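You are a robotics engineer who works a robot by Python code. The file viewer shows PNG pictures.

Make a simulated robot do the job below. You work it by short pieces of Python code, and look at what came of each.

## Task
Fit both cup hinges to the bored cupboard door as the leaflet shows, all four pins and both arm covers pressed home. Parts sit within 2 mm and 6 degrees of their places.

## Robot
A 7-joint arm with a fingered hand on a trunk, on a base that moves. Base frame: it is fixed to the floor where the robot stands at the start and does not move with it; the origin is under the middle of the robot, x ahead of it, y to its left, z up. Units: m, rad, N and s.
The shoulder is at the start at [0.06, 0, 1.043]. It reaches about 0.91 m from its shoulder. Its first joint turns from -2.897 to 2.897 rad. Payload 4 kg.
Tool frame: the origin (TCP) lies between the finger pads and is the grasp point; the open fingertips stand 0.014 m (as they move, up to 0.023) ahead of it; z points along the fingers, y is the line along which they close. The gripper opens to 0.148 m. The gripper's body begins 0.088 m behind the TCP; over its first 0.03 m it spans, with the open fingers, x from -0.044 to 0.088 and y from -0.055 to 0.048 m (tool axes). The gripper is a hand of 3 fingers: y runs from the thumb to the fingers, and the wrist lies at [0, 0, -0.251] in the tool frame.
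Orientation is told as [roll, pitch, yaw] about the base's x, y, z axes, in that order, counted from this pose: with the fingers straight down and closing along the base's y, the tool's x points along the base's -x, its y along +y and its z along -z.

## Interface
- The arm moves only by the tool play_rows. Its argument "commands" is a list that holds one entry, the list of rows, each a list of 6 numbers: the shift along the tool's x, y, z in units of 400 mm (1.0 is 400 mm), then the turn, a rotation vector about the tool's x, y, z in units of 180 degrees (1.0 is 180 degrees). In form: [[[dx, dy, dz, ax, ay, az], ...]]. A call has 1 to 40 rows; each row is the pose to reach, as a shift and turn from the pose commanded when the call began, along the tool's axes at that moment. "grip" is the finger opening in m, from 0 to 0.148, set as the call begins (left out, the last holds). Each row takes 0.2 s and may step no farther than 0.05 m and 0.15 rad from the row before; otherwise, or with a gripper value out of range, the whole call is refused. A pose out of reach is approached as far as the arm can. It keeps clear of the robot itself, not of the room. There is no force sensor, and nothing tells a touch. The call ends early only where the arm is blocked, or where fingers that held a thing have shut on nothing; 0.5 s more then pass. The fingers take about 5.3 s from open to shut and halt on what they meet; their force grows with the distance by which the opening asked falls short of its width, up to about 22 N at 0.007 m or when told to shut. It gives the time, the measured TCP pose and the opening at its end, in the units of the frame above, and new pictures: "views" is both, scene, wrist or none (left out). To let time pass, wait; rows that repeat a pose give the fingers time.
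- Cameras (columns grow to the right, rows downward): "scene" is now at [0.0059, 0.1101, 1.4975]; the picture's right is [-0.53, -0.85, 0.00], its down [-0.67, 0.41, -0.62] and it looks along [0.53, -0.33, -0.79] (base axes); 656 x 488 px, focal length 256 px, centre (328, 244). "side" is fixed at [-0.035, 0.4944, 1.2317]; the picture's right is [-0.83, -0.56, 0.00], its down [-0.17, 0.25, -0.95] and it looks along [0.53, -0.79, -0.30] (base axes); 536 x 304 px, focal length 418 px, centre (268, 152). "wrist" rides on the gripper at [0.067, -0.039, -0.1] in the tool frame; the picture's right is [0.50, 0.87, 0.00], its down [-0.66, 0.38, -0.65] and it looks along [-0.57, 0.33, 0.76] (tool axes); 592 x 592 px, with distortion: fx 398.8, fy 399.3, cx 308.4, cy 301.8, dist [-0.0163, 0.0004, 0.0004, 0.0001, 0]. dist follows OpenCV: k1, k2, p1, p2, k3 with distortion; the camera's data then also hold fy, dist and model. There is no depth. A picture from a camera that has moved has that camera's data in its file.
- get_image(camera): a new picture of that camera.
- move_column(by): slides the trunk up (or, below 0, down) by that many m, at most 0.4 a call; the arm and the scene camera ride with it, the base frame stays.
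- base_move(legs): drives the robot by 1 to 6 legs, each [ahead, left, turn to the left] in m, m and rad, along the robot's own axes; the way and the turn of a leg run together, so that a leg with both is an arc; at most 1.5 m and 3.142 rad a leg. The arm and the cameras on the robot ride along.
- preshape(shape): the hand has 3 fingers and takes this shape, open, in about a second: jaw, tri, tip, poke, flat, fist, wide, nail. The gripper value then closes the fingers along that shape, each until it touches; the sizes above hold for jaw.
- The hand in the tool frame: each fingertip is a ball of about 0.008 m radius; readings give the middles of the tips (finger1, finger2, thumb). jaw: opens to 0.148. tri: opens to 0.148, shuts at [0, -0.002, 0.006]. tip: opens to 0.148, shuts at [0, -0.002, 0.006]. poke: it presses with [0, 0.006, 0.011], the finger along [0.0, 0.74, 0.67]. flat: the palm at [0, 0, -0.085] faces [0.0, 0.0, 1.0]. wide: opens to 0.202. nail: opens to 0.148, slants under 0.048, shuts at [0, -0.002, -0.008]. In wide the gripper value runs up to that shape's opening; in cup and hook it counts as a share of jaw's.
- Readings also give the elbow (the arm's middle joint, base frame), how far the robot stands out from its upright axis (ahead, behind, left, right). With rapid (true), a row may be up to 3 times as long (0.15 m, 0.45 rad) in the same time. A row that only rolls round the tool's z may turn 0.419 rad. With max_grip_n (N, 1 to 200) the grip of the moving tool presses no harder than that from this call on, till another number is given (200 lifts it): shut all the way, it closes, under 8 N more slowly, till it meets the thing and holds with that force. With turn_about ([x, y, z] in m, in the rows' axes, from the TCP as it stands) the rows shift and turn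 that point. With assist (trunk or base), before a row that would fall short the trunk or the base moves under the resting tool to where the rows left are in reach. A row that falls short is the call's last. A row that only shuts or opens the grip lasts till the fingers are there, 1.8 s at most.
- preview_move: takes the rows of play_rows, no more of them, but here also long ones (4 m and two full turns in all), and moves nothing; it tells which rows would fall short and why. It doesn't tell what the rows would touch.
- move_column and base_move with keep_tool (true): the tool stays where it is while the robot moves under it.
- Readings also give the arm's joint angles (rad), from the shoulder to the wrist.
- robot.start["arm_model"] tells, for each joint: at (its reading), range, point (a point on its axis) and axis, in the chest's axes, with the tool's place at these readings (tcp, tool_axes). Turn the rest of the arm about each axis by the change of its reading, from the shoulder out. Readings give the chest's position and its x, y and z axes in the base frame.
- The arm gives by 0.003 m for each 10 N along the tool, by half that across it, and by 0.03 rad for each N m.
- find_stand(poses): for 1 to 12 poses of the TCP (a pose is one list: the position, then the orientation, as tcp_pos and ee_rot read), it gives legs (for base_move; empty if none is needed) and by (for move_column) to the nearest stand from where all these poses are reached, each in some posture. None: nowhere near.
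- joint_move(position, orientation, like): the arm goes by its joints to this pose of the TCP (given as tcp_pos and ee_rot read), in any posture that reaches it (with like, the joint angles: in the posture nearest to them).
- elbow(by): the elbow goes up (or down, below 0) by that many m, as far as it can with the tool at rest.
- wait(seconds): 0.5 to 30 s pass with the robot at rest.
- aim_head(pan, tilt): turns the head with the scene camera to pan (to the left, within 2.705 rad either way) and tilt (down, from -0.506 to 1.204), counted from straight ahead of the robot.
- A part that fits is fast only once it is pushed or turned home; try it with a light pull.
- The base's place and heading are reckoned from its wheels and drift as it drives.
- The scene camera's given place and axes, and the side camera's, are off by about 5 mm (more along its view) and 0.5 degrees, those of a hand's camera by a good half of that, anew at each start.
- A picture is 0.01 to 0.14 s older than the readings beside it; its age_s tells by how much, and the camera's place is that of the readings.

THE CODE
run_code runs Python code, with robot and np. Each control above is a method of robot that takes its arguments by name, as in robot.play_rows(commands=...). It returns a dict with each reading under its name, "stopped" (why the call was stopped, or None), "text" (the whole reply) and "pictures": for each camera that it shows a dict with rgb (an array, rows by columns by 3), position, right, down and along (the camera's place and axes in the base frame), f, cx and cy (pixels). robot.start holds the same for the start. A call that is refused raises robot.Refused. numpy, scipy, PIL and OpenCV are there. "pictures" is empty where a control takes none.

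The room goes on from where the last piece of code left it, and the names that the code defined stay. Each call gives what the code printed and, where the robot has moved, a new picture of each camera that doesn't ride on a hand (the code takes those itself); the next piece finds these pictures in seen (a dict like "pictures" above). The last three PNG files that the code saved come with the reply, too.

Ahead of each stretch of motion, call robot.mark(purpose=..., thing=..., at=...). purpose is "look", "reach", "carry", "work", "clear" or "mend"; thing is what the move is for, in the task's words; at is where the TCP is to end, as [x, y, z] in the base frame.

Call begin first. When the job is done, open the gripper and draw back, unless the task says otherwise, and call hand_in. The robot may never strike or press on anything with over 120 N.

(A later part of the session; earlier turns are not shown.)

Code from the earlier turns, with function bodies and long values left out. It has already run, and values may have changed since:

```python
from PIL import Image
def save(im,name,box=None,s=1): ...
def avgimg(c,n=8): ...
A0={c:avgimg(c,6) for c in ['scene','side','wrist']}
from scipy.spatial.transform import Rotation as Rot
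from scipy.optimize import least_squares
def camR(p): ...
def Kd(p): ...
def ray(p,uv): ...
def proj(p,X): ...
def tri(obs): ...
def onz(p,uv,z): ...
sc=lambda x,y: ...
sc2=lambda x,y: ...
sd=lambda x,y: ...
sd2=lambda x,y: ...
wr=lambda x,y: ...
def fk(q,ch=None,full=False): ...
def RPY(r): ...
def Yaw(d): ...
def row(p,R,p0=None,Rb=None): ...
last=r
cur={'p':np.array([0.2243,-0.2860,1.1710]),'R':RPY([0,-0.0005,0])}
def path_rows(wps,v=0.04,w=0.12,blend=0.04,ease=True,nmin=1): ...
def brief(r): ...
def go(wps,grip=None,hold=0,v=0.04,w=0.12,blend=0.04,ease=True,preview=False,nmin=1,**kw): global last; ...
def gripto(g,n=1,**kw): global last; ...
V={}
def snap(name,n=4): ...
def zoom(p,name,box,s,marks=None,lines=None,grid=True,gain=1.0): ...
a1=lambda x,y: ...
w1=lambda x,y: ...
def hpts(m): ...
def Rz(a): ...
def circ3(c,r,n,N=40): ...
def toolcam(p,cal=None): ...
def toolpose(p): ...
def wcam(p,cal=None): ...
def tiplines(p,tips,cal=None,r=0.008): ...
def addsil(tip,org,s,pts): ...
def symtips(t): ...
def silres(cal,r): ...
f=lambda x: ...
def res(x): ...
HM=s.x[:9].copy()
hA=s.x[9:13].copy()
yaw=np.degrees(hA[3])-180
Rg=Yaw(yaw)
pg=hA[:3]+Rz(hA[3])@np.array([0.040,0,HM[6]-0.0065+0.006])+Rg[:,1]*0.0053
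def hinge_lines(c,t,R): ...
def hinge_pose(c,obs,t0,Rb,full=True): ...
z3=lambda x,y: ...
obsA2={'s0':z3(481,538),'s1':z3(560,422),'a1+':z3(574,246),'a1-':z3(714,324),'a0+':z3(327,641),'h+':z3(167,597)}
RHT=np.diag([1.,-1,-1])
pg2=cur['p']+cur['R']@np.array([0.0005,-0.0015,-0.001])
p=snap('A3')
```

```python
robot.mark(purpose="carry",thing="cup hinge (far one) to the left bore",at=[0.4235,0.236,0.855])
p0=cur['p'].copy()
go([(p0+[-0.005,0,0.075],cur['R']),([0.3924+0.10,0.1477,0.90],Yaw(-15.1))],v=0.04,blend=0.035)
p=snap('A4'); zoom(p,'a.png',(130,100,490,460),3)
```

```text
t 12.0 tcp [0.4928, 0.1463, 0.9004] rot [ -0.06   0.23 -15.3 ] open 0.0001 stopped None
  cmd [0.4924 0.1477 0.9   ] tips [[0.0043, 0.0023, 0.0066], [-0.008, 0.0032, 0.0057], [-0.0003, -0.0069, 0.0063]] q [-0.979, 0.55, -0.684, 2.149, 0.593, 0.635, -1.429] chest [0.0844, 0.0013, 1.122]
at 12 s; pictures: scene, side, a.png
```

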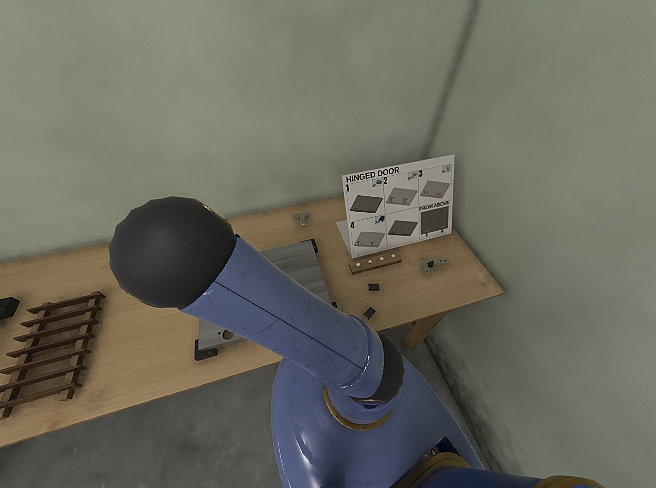

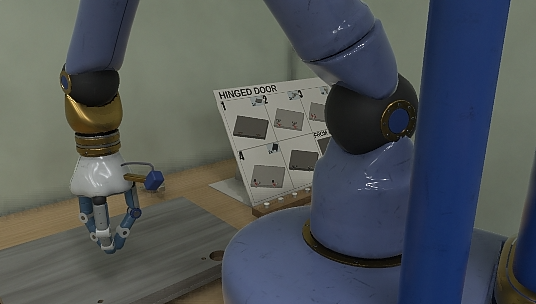

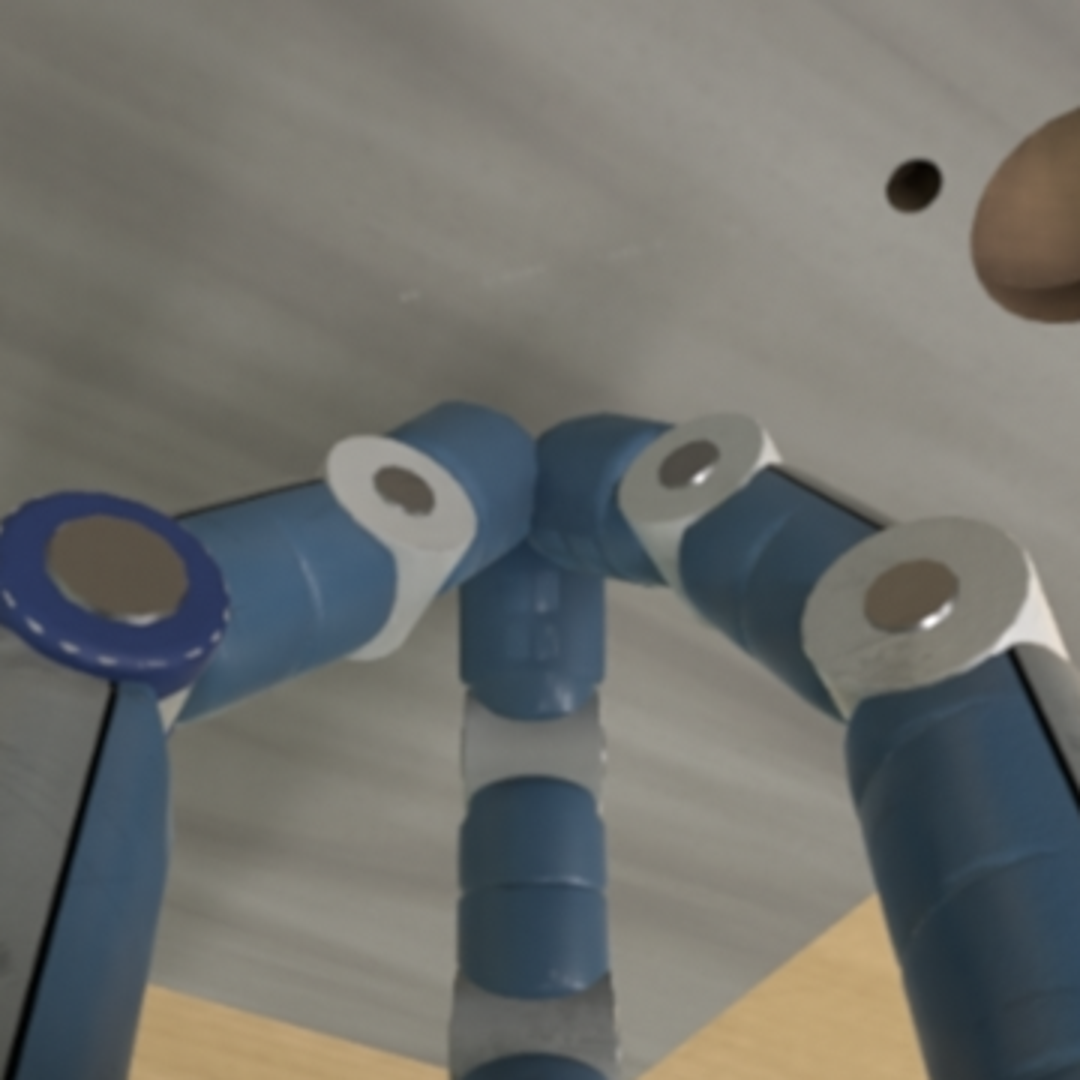

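```python
Sd=avgimg('side',6); Sc=avgimg('scene',6)
def pair(ims,name,box,s,gain=1.0):
    L=[np.asarray(Image.fromarray(np.clip(np.asarray(i['rgb'],float)*gain,0,255).astype(np.uint8)).crop(box).resize((int((box[2]-box[0])*s),int((box[3]-box[1])*s)),Image.BICUBIC)) for i in ims]
    Image.fromarray(np.hstack(L)).save(name)
pair([A0['side'],Sd],'a.png',(130,170,180,205),14,1.4)
zoom(Sc,'b.png',(285,203,320,238),20,gain=1.4)
zoom(V['A4'],'c.png',(0,0,592,592),1.7)
obsA3={'s0':z3(489,546),'s1':z3(568,433),'a1+':z3(587,262),'a1-':z3(721,337),'a0+':z3(336,644),'a0-':z3(453,694)}
t,R=hinge_pose(toolcam(p),obsA3,np.array([-.04,-.005,.022]),RHT,False)
print(last['text'])
```

```text
t [-0.04   -0.0056  0.0228] rot deg [-0.3262] rms 0.7
t: 12.0
tcp_pos: [0.4928, 0.1463, 0.9004]
ee_rot: [-0.001, 0.004, -0.267]
opening: 0.0001
shape: jaw
fingertips: [[0.0043, 0.0023, 0.0066], [-0.008, 0.0032, 0.0057], [-0.0003, -0.0069, 0.0063]]
joint angles: [-0.979, 0.55, -0.684, 2.149, 0.593, 0.635, -1.429]
elbow: [0.2775, 0.153, 1.3921]
joints allow a turn about the tool's z of: [4.887, -3.142]
trunk travel left (down, up): [-0.557, 0.033]
robot x, y, heading: [0.0839, -0.0023, -0.003]
stands out: [0.461, 0.323, 0.302, 0.261]
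chest position: [0.0844, 0.0013, 1.122]
chest axes: [[1.0, -0.0013, 0.0], [0.0013, 1.0, -0.0001], [0.0, 0.0001, 1.0]]
head pan, tilt: [-0.553, 0.902]
at 12 s; pictures: a.png, b.png, c.png
```

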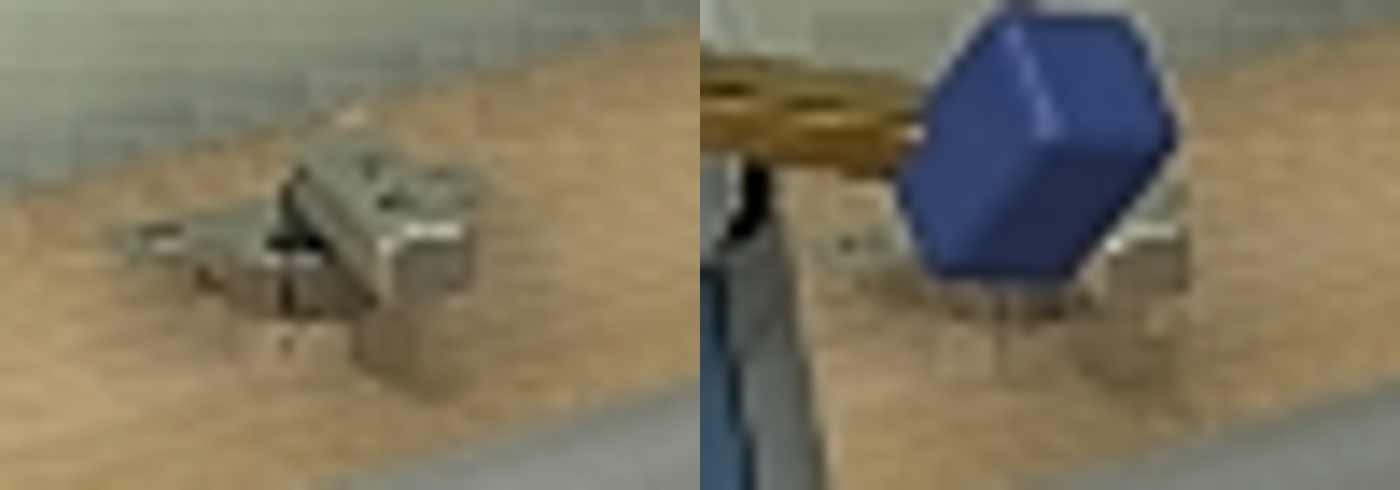

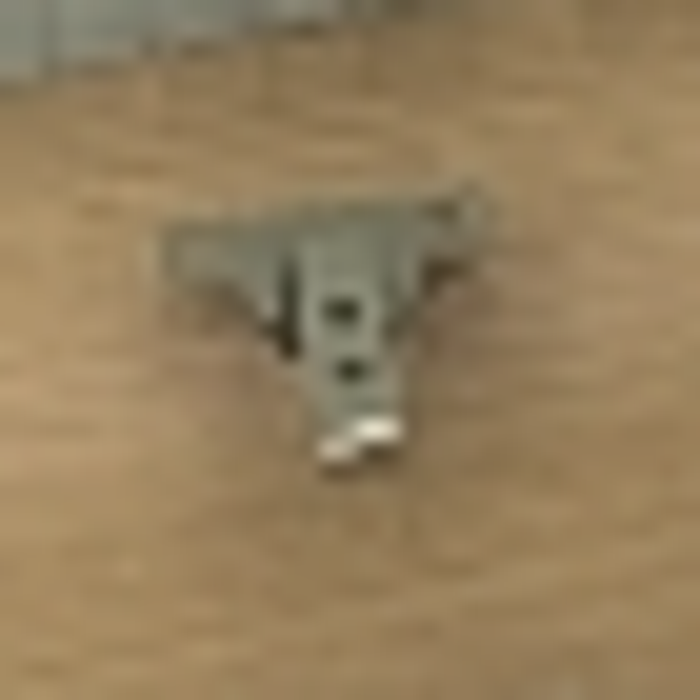

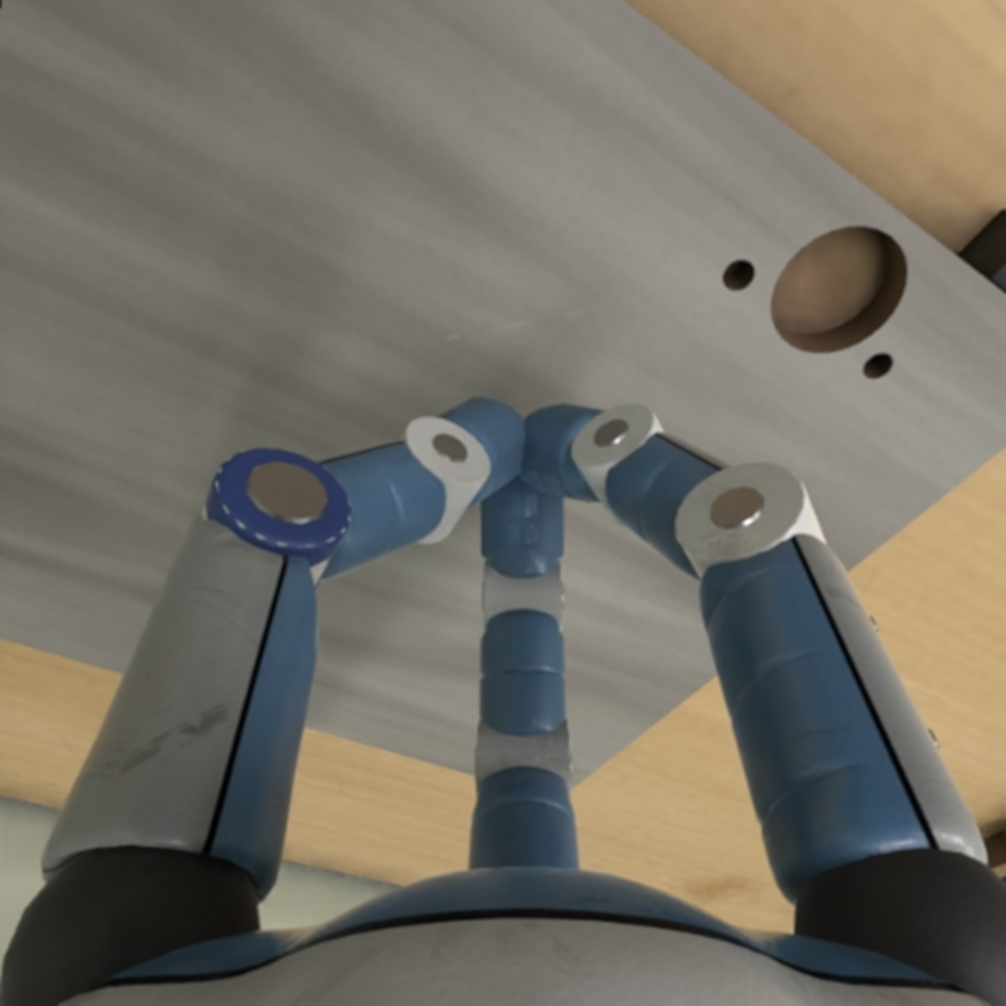

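```python
Rg=Yaw(-24.3); pg=pg2+Rg@np.array([0,-0.0015,0.0005])
robot.mark(purpose="mend",thing="cup hinge (far one), grip it again",at=list(map(float,pg)))
go([(pg+[-0.003,0,0.07],Rg),(pg,Rg)],grip=0.056,v=0.04,blend=0.035)
p=snap('A5'); zoom(p,'a.png',(130,100,490,460),3)
```

```text
t 15.0 tcp [0.7601, -0.1723, 0.8335] rot [  0.     0.4  -24.06] open 0.0568 stopped None
  cmd [ 0.7587 -0.1694  0.835 ] tips [[0.0309, 0.0177, 0.0054], [-0.0314, 0.0179, 0.0069], [0.0, -0.0362, 0.0059]] q [0.068, 1.328, -0.6, 0.742, 0.627, 1.206, -1.641] chest [0.0851, -0.0004, 1.1236]
at 15 s; pictures: scene, side, a.png
```

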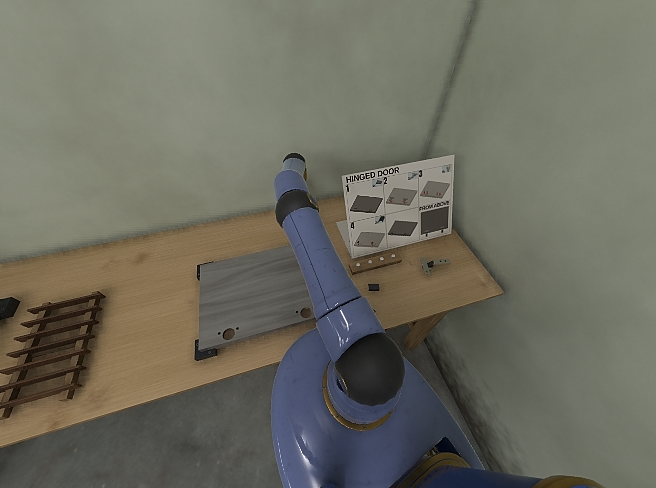

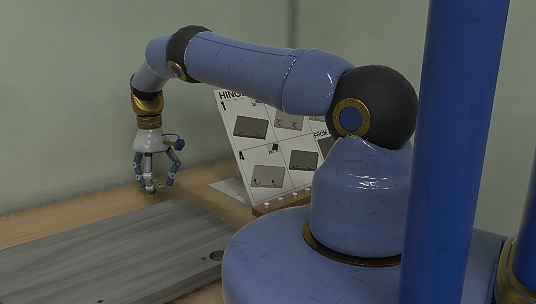

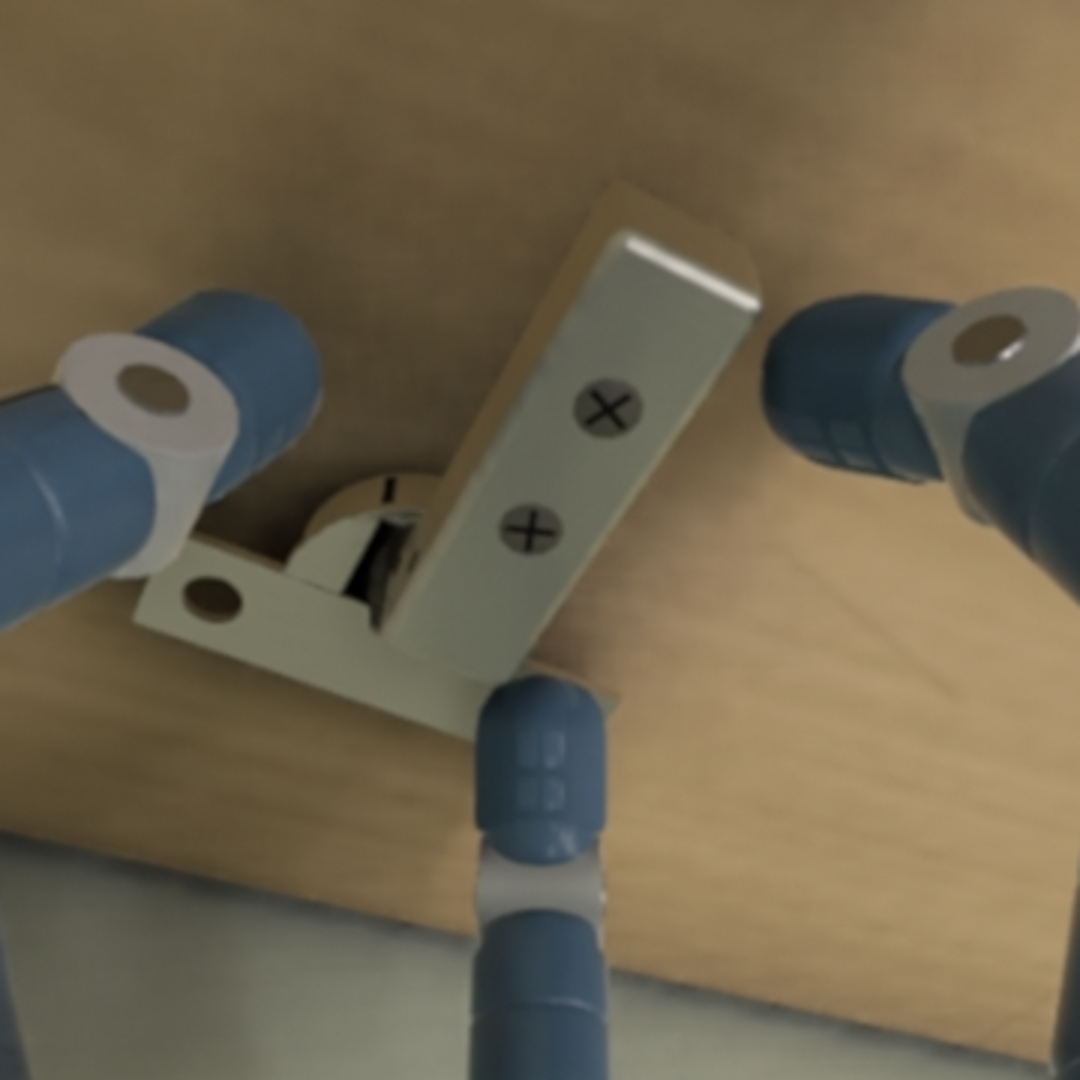

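```python
obsA5={'s0':z3(531,529),'s1':z3(608,408),'a1+':z3(623,228),'a1-':z3(763,302),'a0+':z3(379,637),'h+':z3(213,599),'f0+':z3(133,621),'f1-':z3(621,698)}
t,R=hinge_pose(toolcam(p),obsA5,np.array([-.04,-.005,.022]),RHT,False)
mid=t+R@np.array([0.039,0,0]); dy=np.degrees(np.arctan2(R[1,0],R[0,0]))
d=np.array([mid[0],mid[1]+0.0053,t[2]-0.022]); print(d,dy)
Rn=cur['R']@Rz(np.radians(dy))
go([(cur['p']+cur['R']@d,Rn)],grip=0.0,nmin=2)
gripto(0.0,4)
p=snap('A6'); zoom(p,'a.png',(130,100,490,460),3)
```

```text
t [-0.0347 -0.0011  0.0215] rot deg [2.7526] rms 0.68
[ 0.0042  0.0023 -0.0005] -2.752618963779221
t 15.9 tcp [0.7571, -0.1665, 0.8334] rot [ -0.11   0.17 -21.77] open 0.0356 stopped None
  cmd [ 0.7558 -0.1656  0.8354] tips [[0.0226, 0.0144, 0.0059], [-0.023, 0.0127, 0.0056], [-0.0001, -0.0251, 0.0064]] q [0.047, 1.299, -0.592, 0.805, 0.621, 1.171, -1.691] chest [0.0852, -0.0005, 1.1235]
t 17.2 tcp [0.7571, -0.1667, 0.8332] rot [ -0.11   0.17 -21.77] open 0.0207 stopped None
  cmd [ 0.7558 -0.1656  0.8354] tips [[0.0054, 0.0072, 0.0022], [-0.0059, 0.0066, 0.0025], [-0.0004, -0.0205, 0.0048]] q [0.049, 1.3, -0.592, 0.805, 0.621, 1.171, -1.689] chest [0.0852, -0.0005, 1.1235]
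at 17 s; pictures: scene, side, a.png
```

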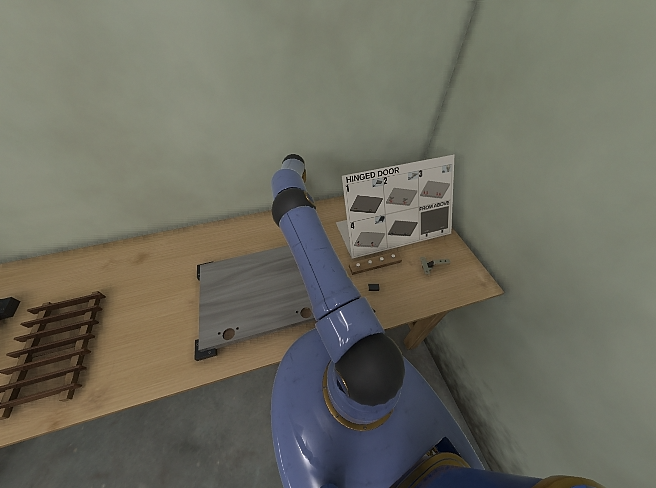

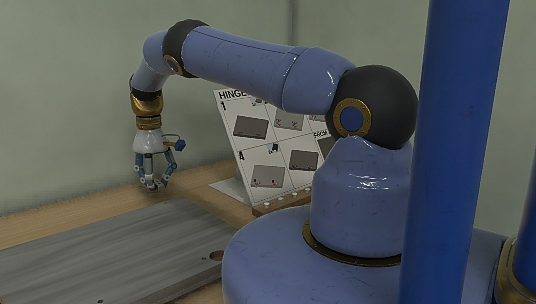

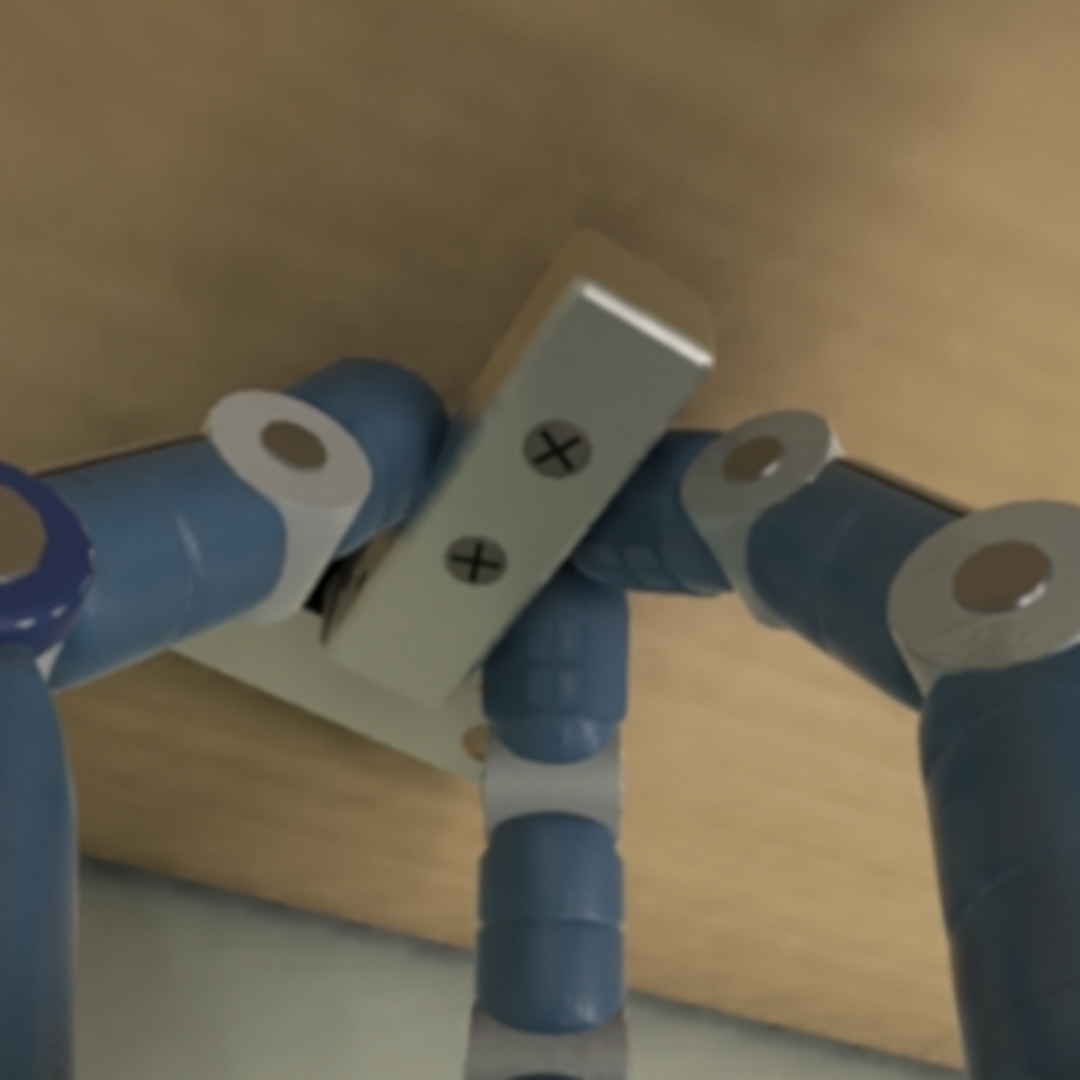

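```python
obsA6={'s0':z3(476,560),'s1':z3(558,449),'a1+':z3(579,276),'a1-':z3(717,360),'a0+':z3(324,652),'a0-':z3(443,707),'h-':z3(486,743)}
t,R=hinge_pose(toolcam(p),obsA6,np.array([-.04,-.005,.022]),RHT,False)
t,R=hinge_pose(toolcam(p),obsA6,np.array([-.04,-.005,.022]),RHT,True)
print([(R.T@(np.array(f)-t)).round(4) for f in last['fingertips']], HM)
t,R=hinge_pose(toolcam(p),obsA5,np.array([-.04,-.005,.022]),RHT,True)
Sd=avgimg('side',6); zoom(Sd,'a.png',(120,140,190,210),14,gain=1.4)
```

```text
t [-0.0411 -0.0066  0.0209] rot deg [-0.8935] rms 1.09
t [-0.0406 -0.0057  0.0212] rot deg [-3.1    -0.8226 -1.096 ] rms 0.58
[array([ 0.0465, -0.013 ,  0.0176]), array([ 0.0352, -0.0126,  0.0175]), array([0.0401, 0.0147, 0.0166])] [ 0.0352 -0.0186 -0.0007  0.008   0.0144  0.0714  0.0231  0.0378  0.0548]
t [-0.0348 -0.0012  0.0217] rot deg [0.4076 0.0122 2.7939] rms 0.65
at 17 s; pictures: a.png
```

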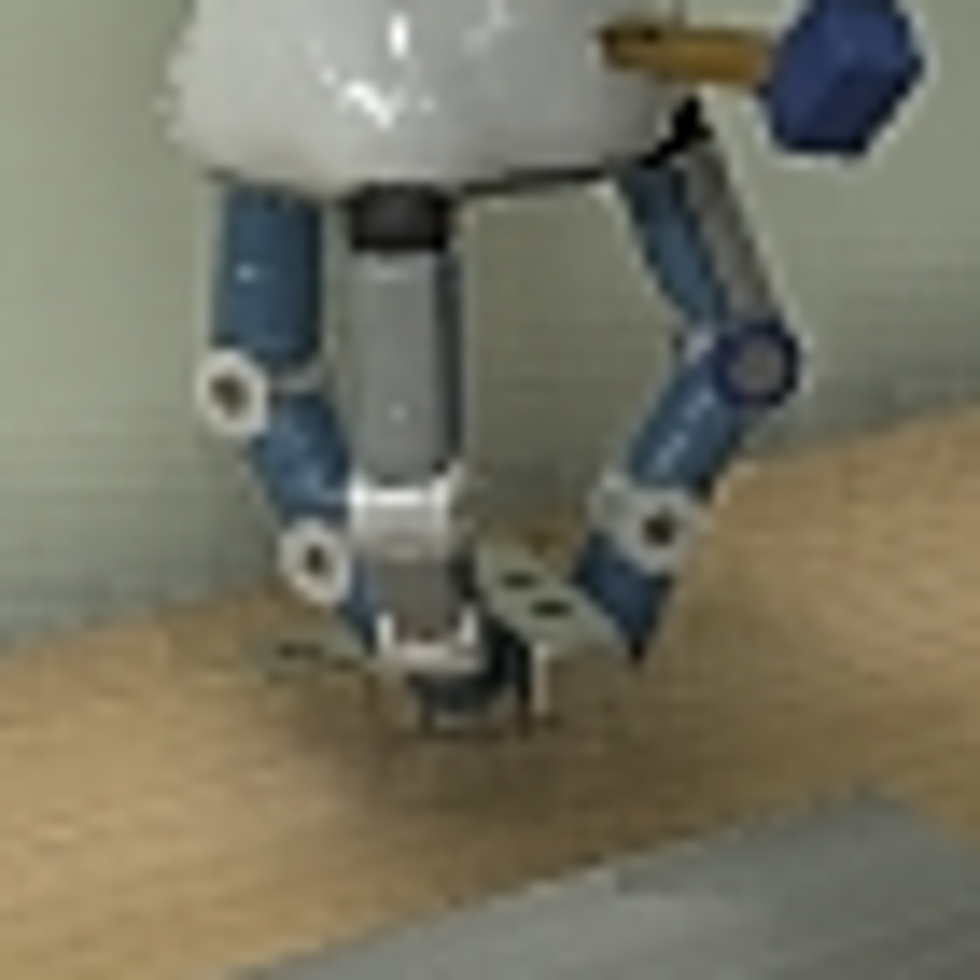

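```python
robot.mark(purpose="carry",thing="cup hinge (far one) to the left bore",at=[0.4235,0.236,0.855])
go([(cur['p']+[0,0,0.035],cur['R'])],v=0.01)
p=snap('A7'); zoom(p,'a.png',(130,100,490,460),3)
```

```text
t 18.7 tcp [0.7555, -0.1665, 0.8704] rot [ -0.11   0.17 -21.77] open 0.0199 stopped None
  cmd [ 0.7558 -0.1656  0.8704] tips [[0.0047, 0.0042, 0.0026], [-0.0056, 0.0047, 0.0016], [0.0005, -0.0215, 0.0058]] q [0.028, 1.236, -0.634, 0.833, 0.635, 1.223, -1.703] chest [0.0851, -0.0004, 1.1233]
at 19 s; pictures: scene, side, a.png
```

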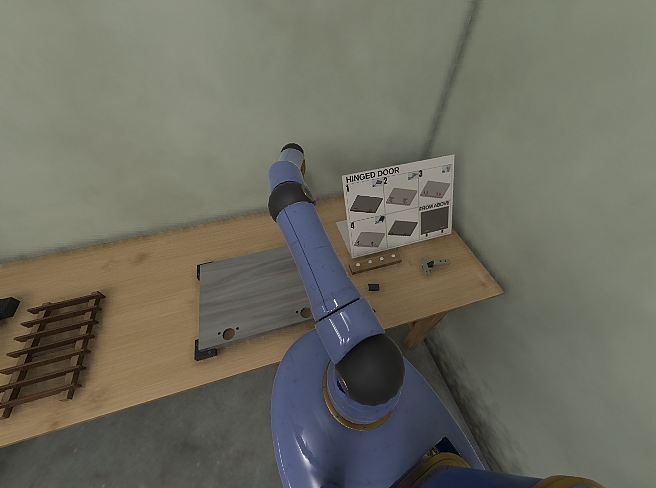

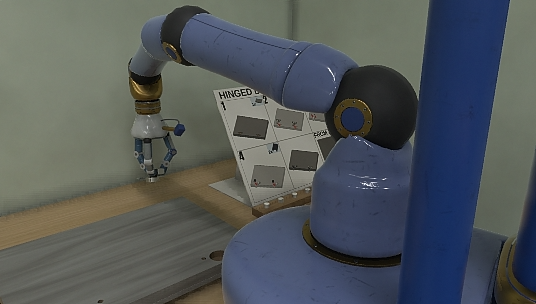

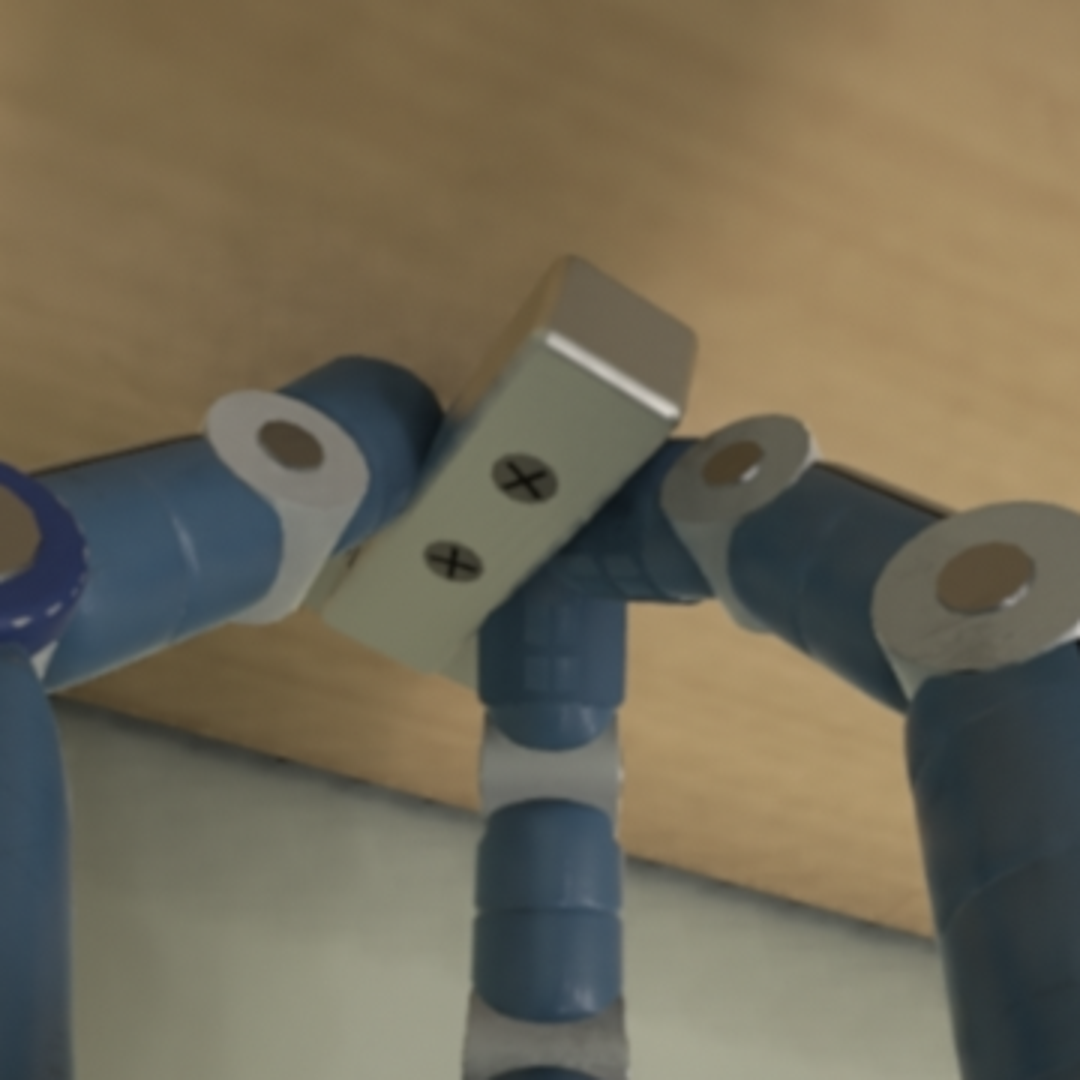

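```python
_h=hpts
def hpts(m):
    M=_h(m); M['b1+']=[m[5],m[3],m[6]-0.0137]; M['b1-']=[m[5],-m[3],m[6]-0.0137]; return M
obsA7={'s0':z3(453,561),'s1':z3(525,478),'a1+':z3(541,327),'a1-':z3(684,416),'a0+':z3(319,619),'a0-':z3(434,676),'b1+':z3(569,250),'b1-':z3(700,332)}
t,R=hinge_pose(toolcam(p),obsA7,np.array([-.04,-.005,.022]),RHT,True)
print([(R.T@(np.array(f)-t)).round(4) for f in last['fingertips']])
p=snap('A8'); zoom(p,'b.png',(130,100,490,460),3,lines=hinge_lines(toolcam(p),t,R)+tiplines(p,last['fingertips']))
Sd=avgimg('side',6); zoom(Sd,'a.png',(120,130,190,200),14,gain=1.4)
```

```text
t [-0.0374 -0.005   0.0315] rot deg [ -5.9998 -14.2213  -0.6999] rms 0.62
[array([ 0.0479, -0.011 ,  0.0166]), array([ 0.0381, -0.0119,  0.0201]), array([0.0431, 0.0148, 0.0173])]
at 19 s; pictures: b.png, a.png
```

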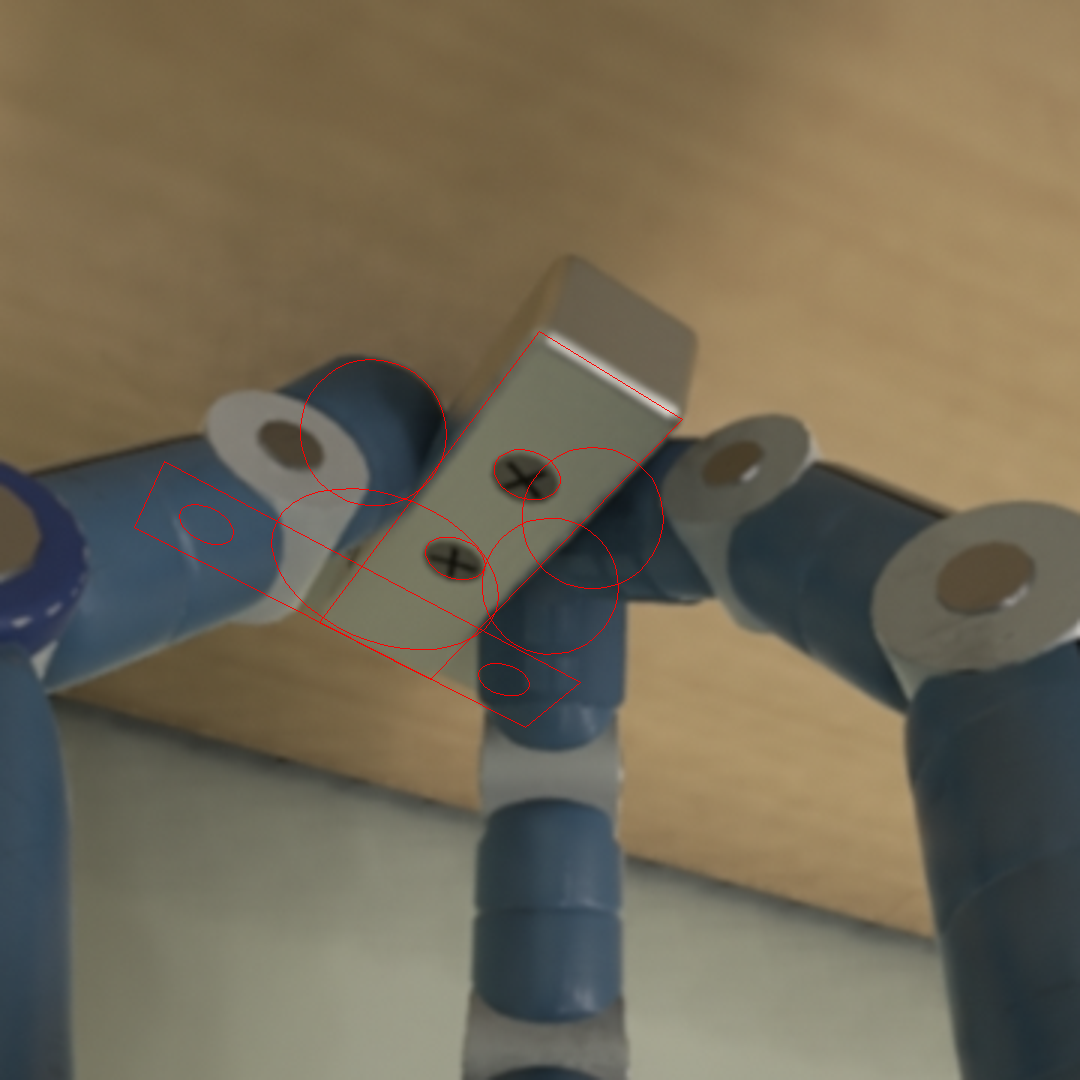

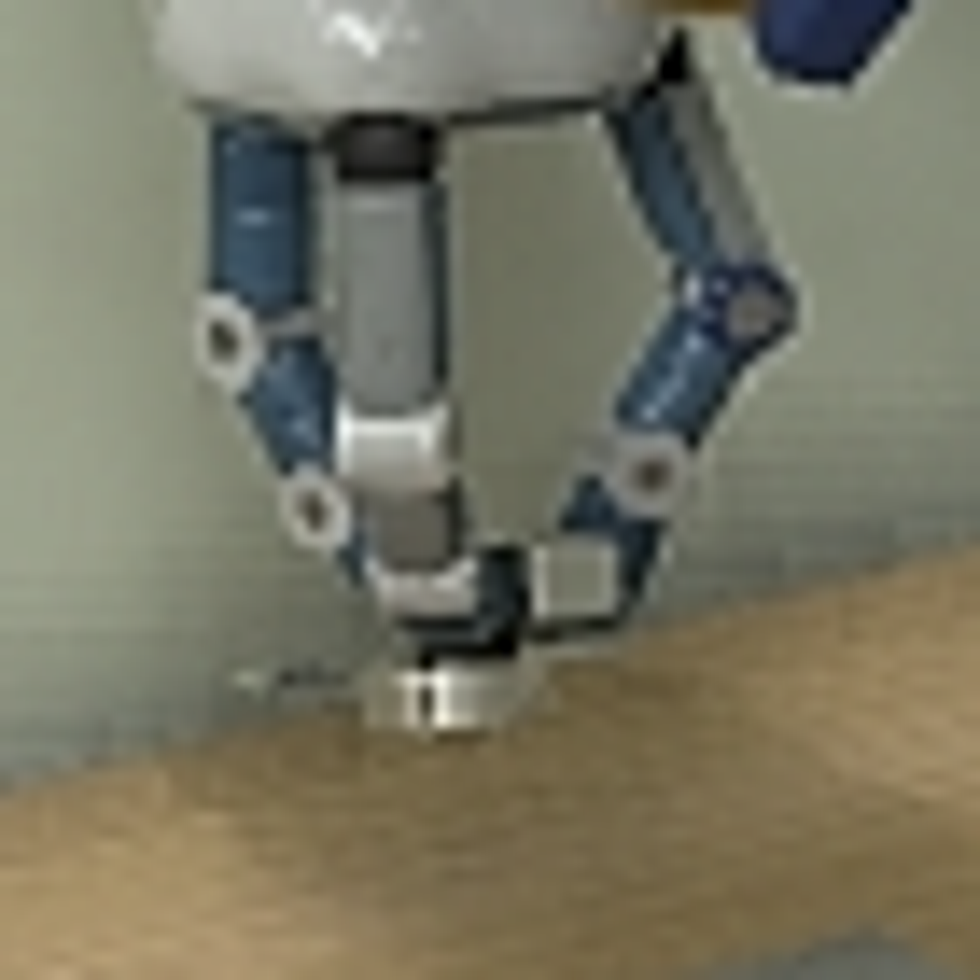

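```python
pd=np.array([0.7558,-0.1656,0.8354])+cur['R']@np.array([0.001,-0.001,0.0])
robot.mark(purpose="mend",thing="cup hinge (far one), grip nearer its cup",at=list(map(float,pd)))
go([(pd,cur['R'])],v=0.008)
p=snap('A9'); zoom(p,'a.png',(130,100,490,460),3)
gripto(0.05,1)
p=snap('A10'); zoom(p,'b.png',(130,100,490,460),3)
```

```text
t 20.3 tcp [0.7543, -0.167, 0.8342] rot [ -0.29  -0.06 -21.89] open 0.0196 stopped None
  cmd [ 0.7545 -0.1662  0.8354] tips [[0.0047, 0.0042, 0.0026], [-0.0075, 0.004, 0.0016], [0.0006, -0.0221, 0.0065]] q [0.037, 1.293, -0.611, 0.822, 0.639, 1.168, -1.7] chest [0.0848, -0.0003, 1.1234]
t 21.8 tcp [0.7545, -0.1676, 0.834] rot [ -0.06   0.06 -21.83] open 0.0505 stopped None
  cmd [ 0.7545 -0.1662  0.8354] tips [[0.0275, 0.0155, 0.0053], [-0.028, 0.0165, 0.0055], [0.0002, -0.0333, 0.006]] q [0.04, 1.299, -0.609, 0.815, 0.641, 1.171, -1.7] chest [0.0851, -0.0004, 1.1233]
at 22 s; pictures: scene, side, a.png, b.png
```

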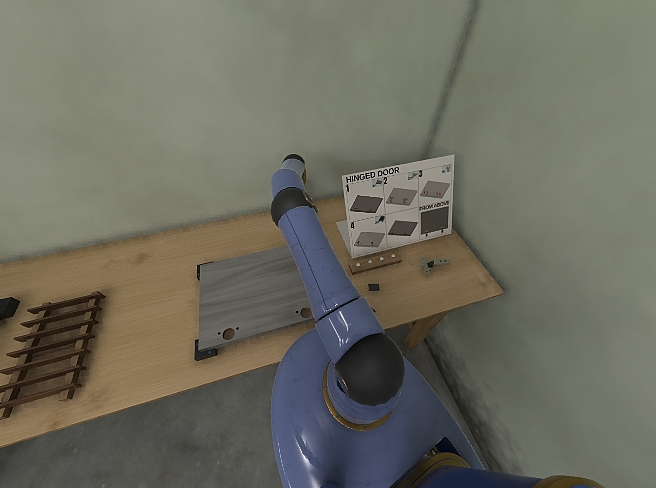

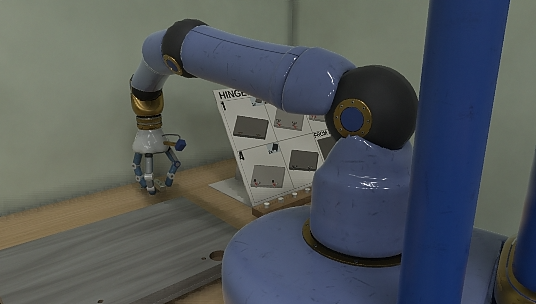

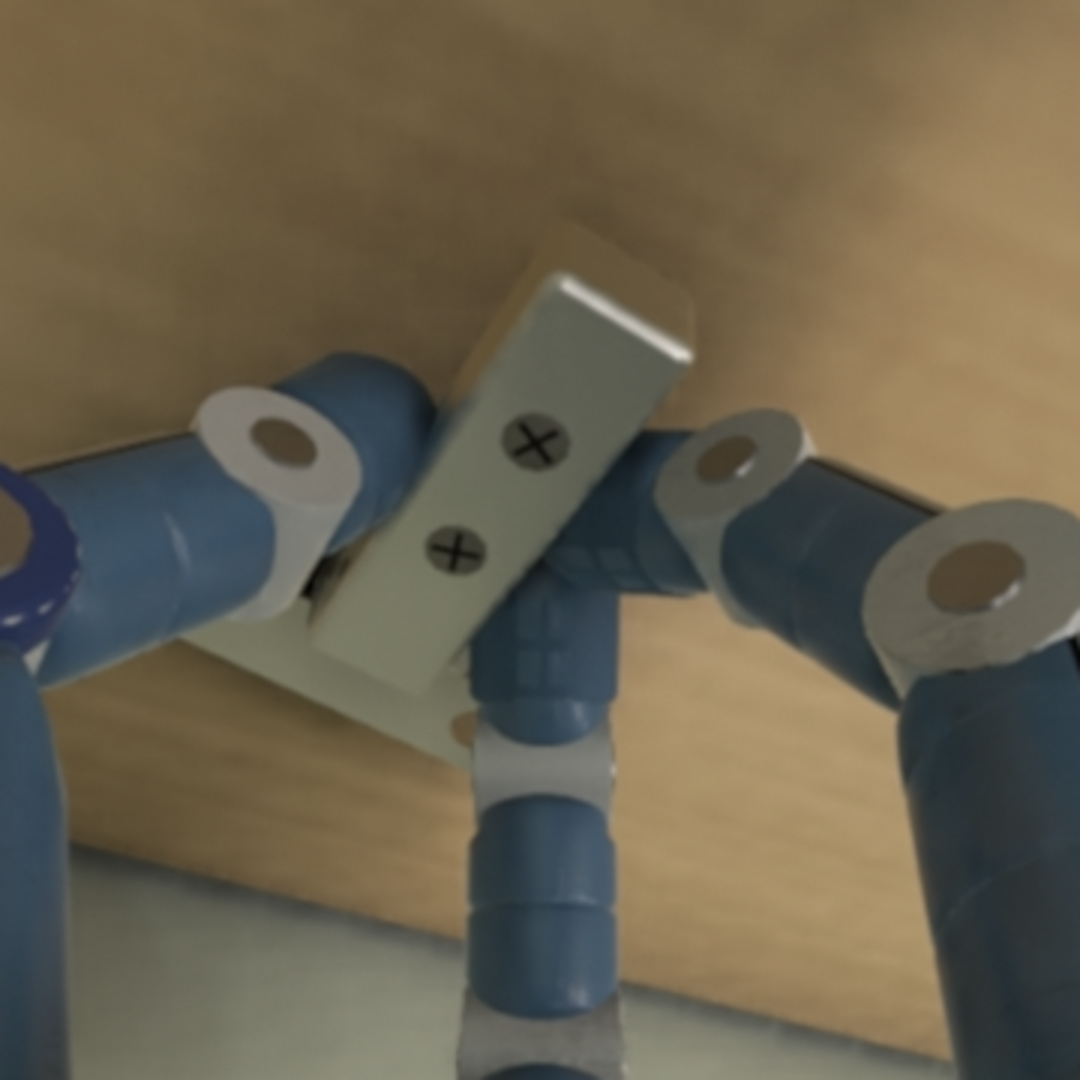

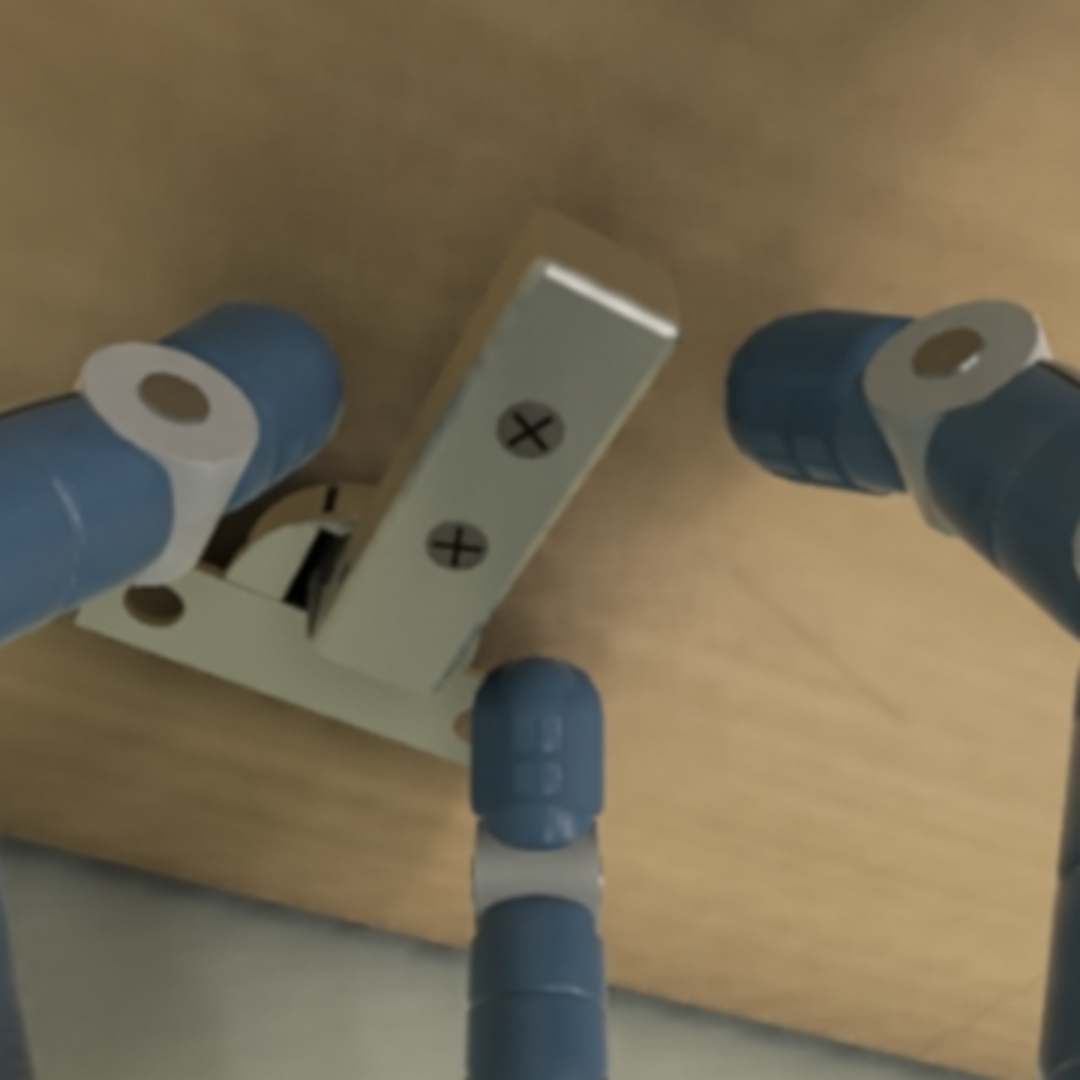

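```python
obs={'s0':z3(457,545),'s1':z3(531,429),'a1+':z3(540,256),'a1-':z3(681,329),'a0+':z3(309,643),'a0-':z3(432,694),'h+':z3(155,606),'f0+':z3(74,625)}
t,R=hinge_pose(toolcam(p),obs,np.array([-.04,-.005,.022]),RHT,False)
dy=np.arctan2(R[1,0],R[0,0]); Rl=Rz(dy)
d=t+R@np.array([0.028,0,0.020])+Rl@np.array([0,0.0065,0]); print(d,np.degrees(dy))
go([(cur['p']+cur['R']@d,cur['R']@Rl)],grip=0.042,nmin=2)
gripto(0.0,4,max_grip_n=9)
p=snap('A11'); zoom(p,'a.png',(130,100,490,460),3)
```

```text
t [-0.0413 -0.0077  0.0224] rot deg [1.4367] rms 0.8
[-0.0132 -0.0019  0.0024] -1.436670935496424
t 22.7 tcp [0.7665, -0.1726, 0.8321] rot [ -0.23   0.23 -20.34] open 0.041 stopped None
  cmd [ 0.766  -0.1728  0.833 ] tips [[0.0238, 0.0136, 0.0064], [-0.0252, 0.0143, 0.0056], [-0.0003, -0.0294, 0.0057]] q [0.087, 1.363, -0.607, 0.661, 0.628, 1.237, -1.682] chest [0.085, -0.0003, 1.1233]
t 25.4 tcp [0.7664, -0.1744, 0.8316] rot [ -0.29   0.23 -20.45] open 0.0212 stopped None
  cmd [ 0.766  -0.1728  0.833 ] tips [[0.0108, 0.0072, 0.0029], [-0.0088, 0.0072, 0.0043], [0.0001, -0.0206, 0.0062]] q [0.089, 1.363, -0.607, 0.661, 0.628, 1.236, -1.682] chest [0.0852, -0.0005, 1.1233]
at 25 s; pictures: scene, side, a.png
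```

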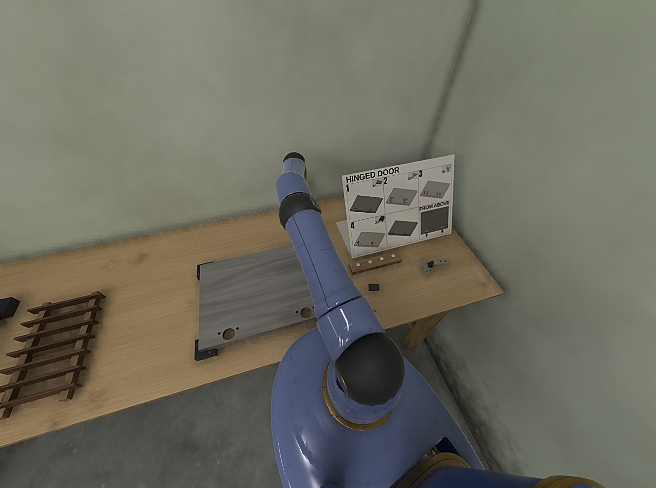

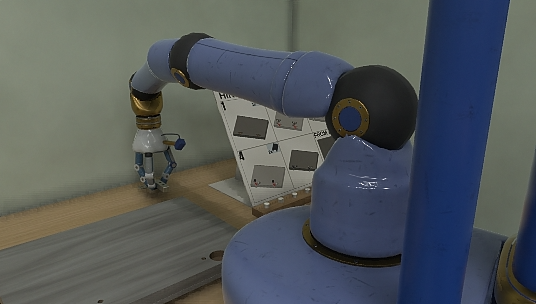

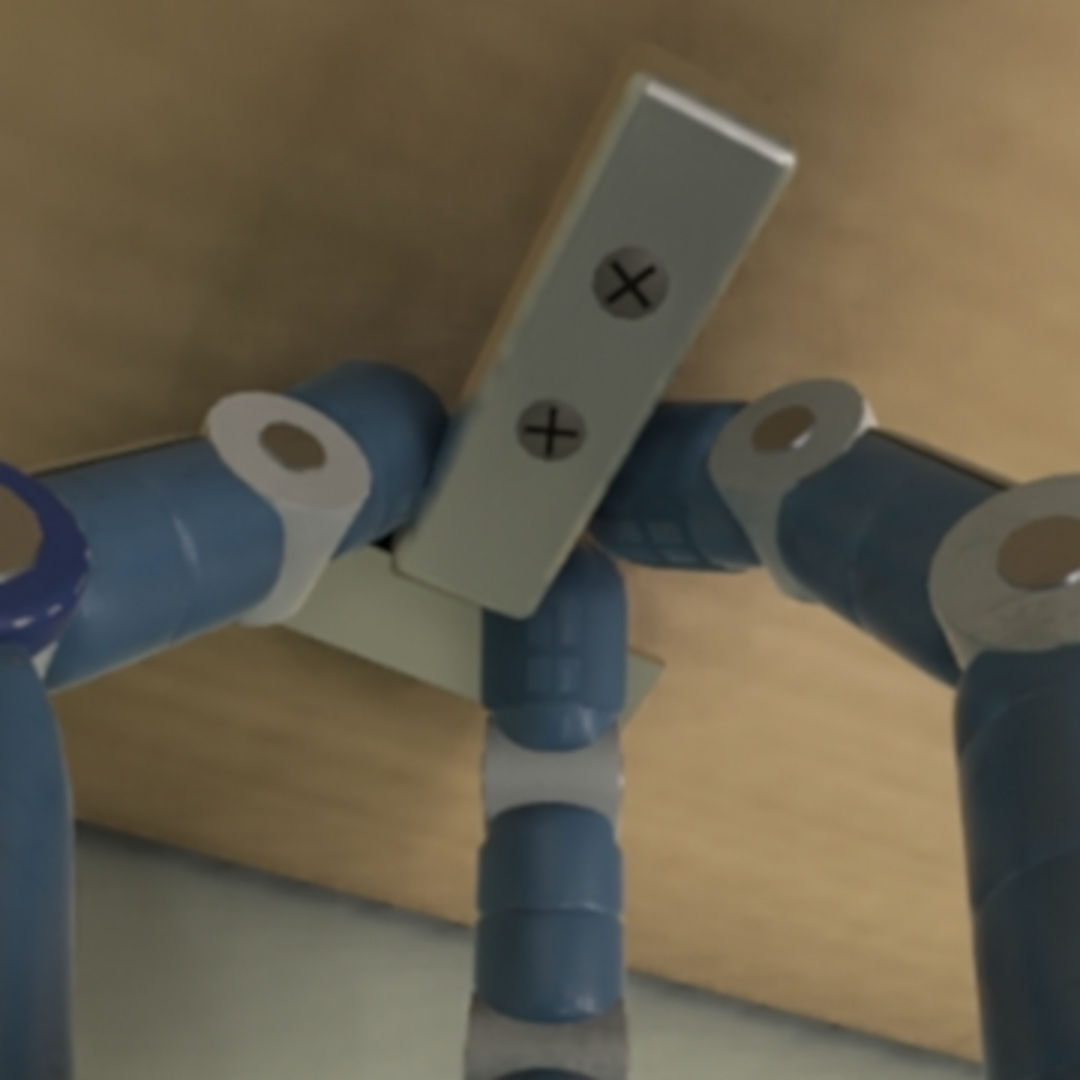

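```python
obs={'s0':z3(551,430),'s1':z3(631,283),'a1+':z3(638,68),'a1-':z3(799,153),'a0+':z3(391,570),'a0-':z3(530,622),'f1-':z3(665,664)}
t,R=hinge_pose(toolcam(p),obs,np.array([-.03,-.005,.022]),RHT,True)
print([(R.T@(np.array(f)-t)).round(4) for f in last['fingertips']])
robot.mark(purpose="carry",thing="cup hinge (far one) to the left bore",at=[0.434,0.234,0.853])
go([(cur['p']+[-0.004,0,0.03],cur['R'])],v=0.01)
p=snap('A12'); zoom(p,'a.png',(130,100,490,460),3)
```

```text
t [-0.022  -0.0035  0.0169] rot deg [-2.8705  2.1887  5.3662] rms 0.49
[array([ 0.0311, -0.0144,  0.0146]), array([ 0.0117, -0.0125,  0.0125]), array([0.0232, 0.0144, 0.0123])]
t 26.9 tcp [0.7626, -0.1731, 0.8618] rot [ -0.29   0.23 -20.45] open 0.0205 stopped None
  cmd [ 0.762  -0.1728  0.863 ] tips [[0.0115, 0.0065, 0.0041], [-0.0088, 0.0072, 0.0043], [0.0001, -0.0206, 0.0062]] q [0.068, 1.285, -0.607, 0.738, 0.613, 1.246, -1.7] chest [0.0852, -0.0005, 1.1233]
at 27 s; pictures: scene, side, a.png
```

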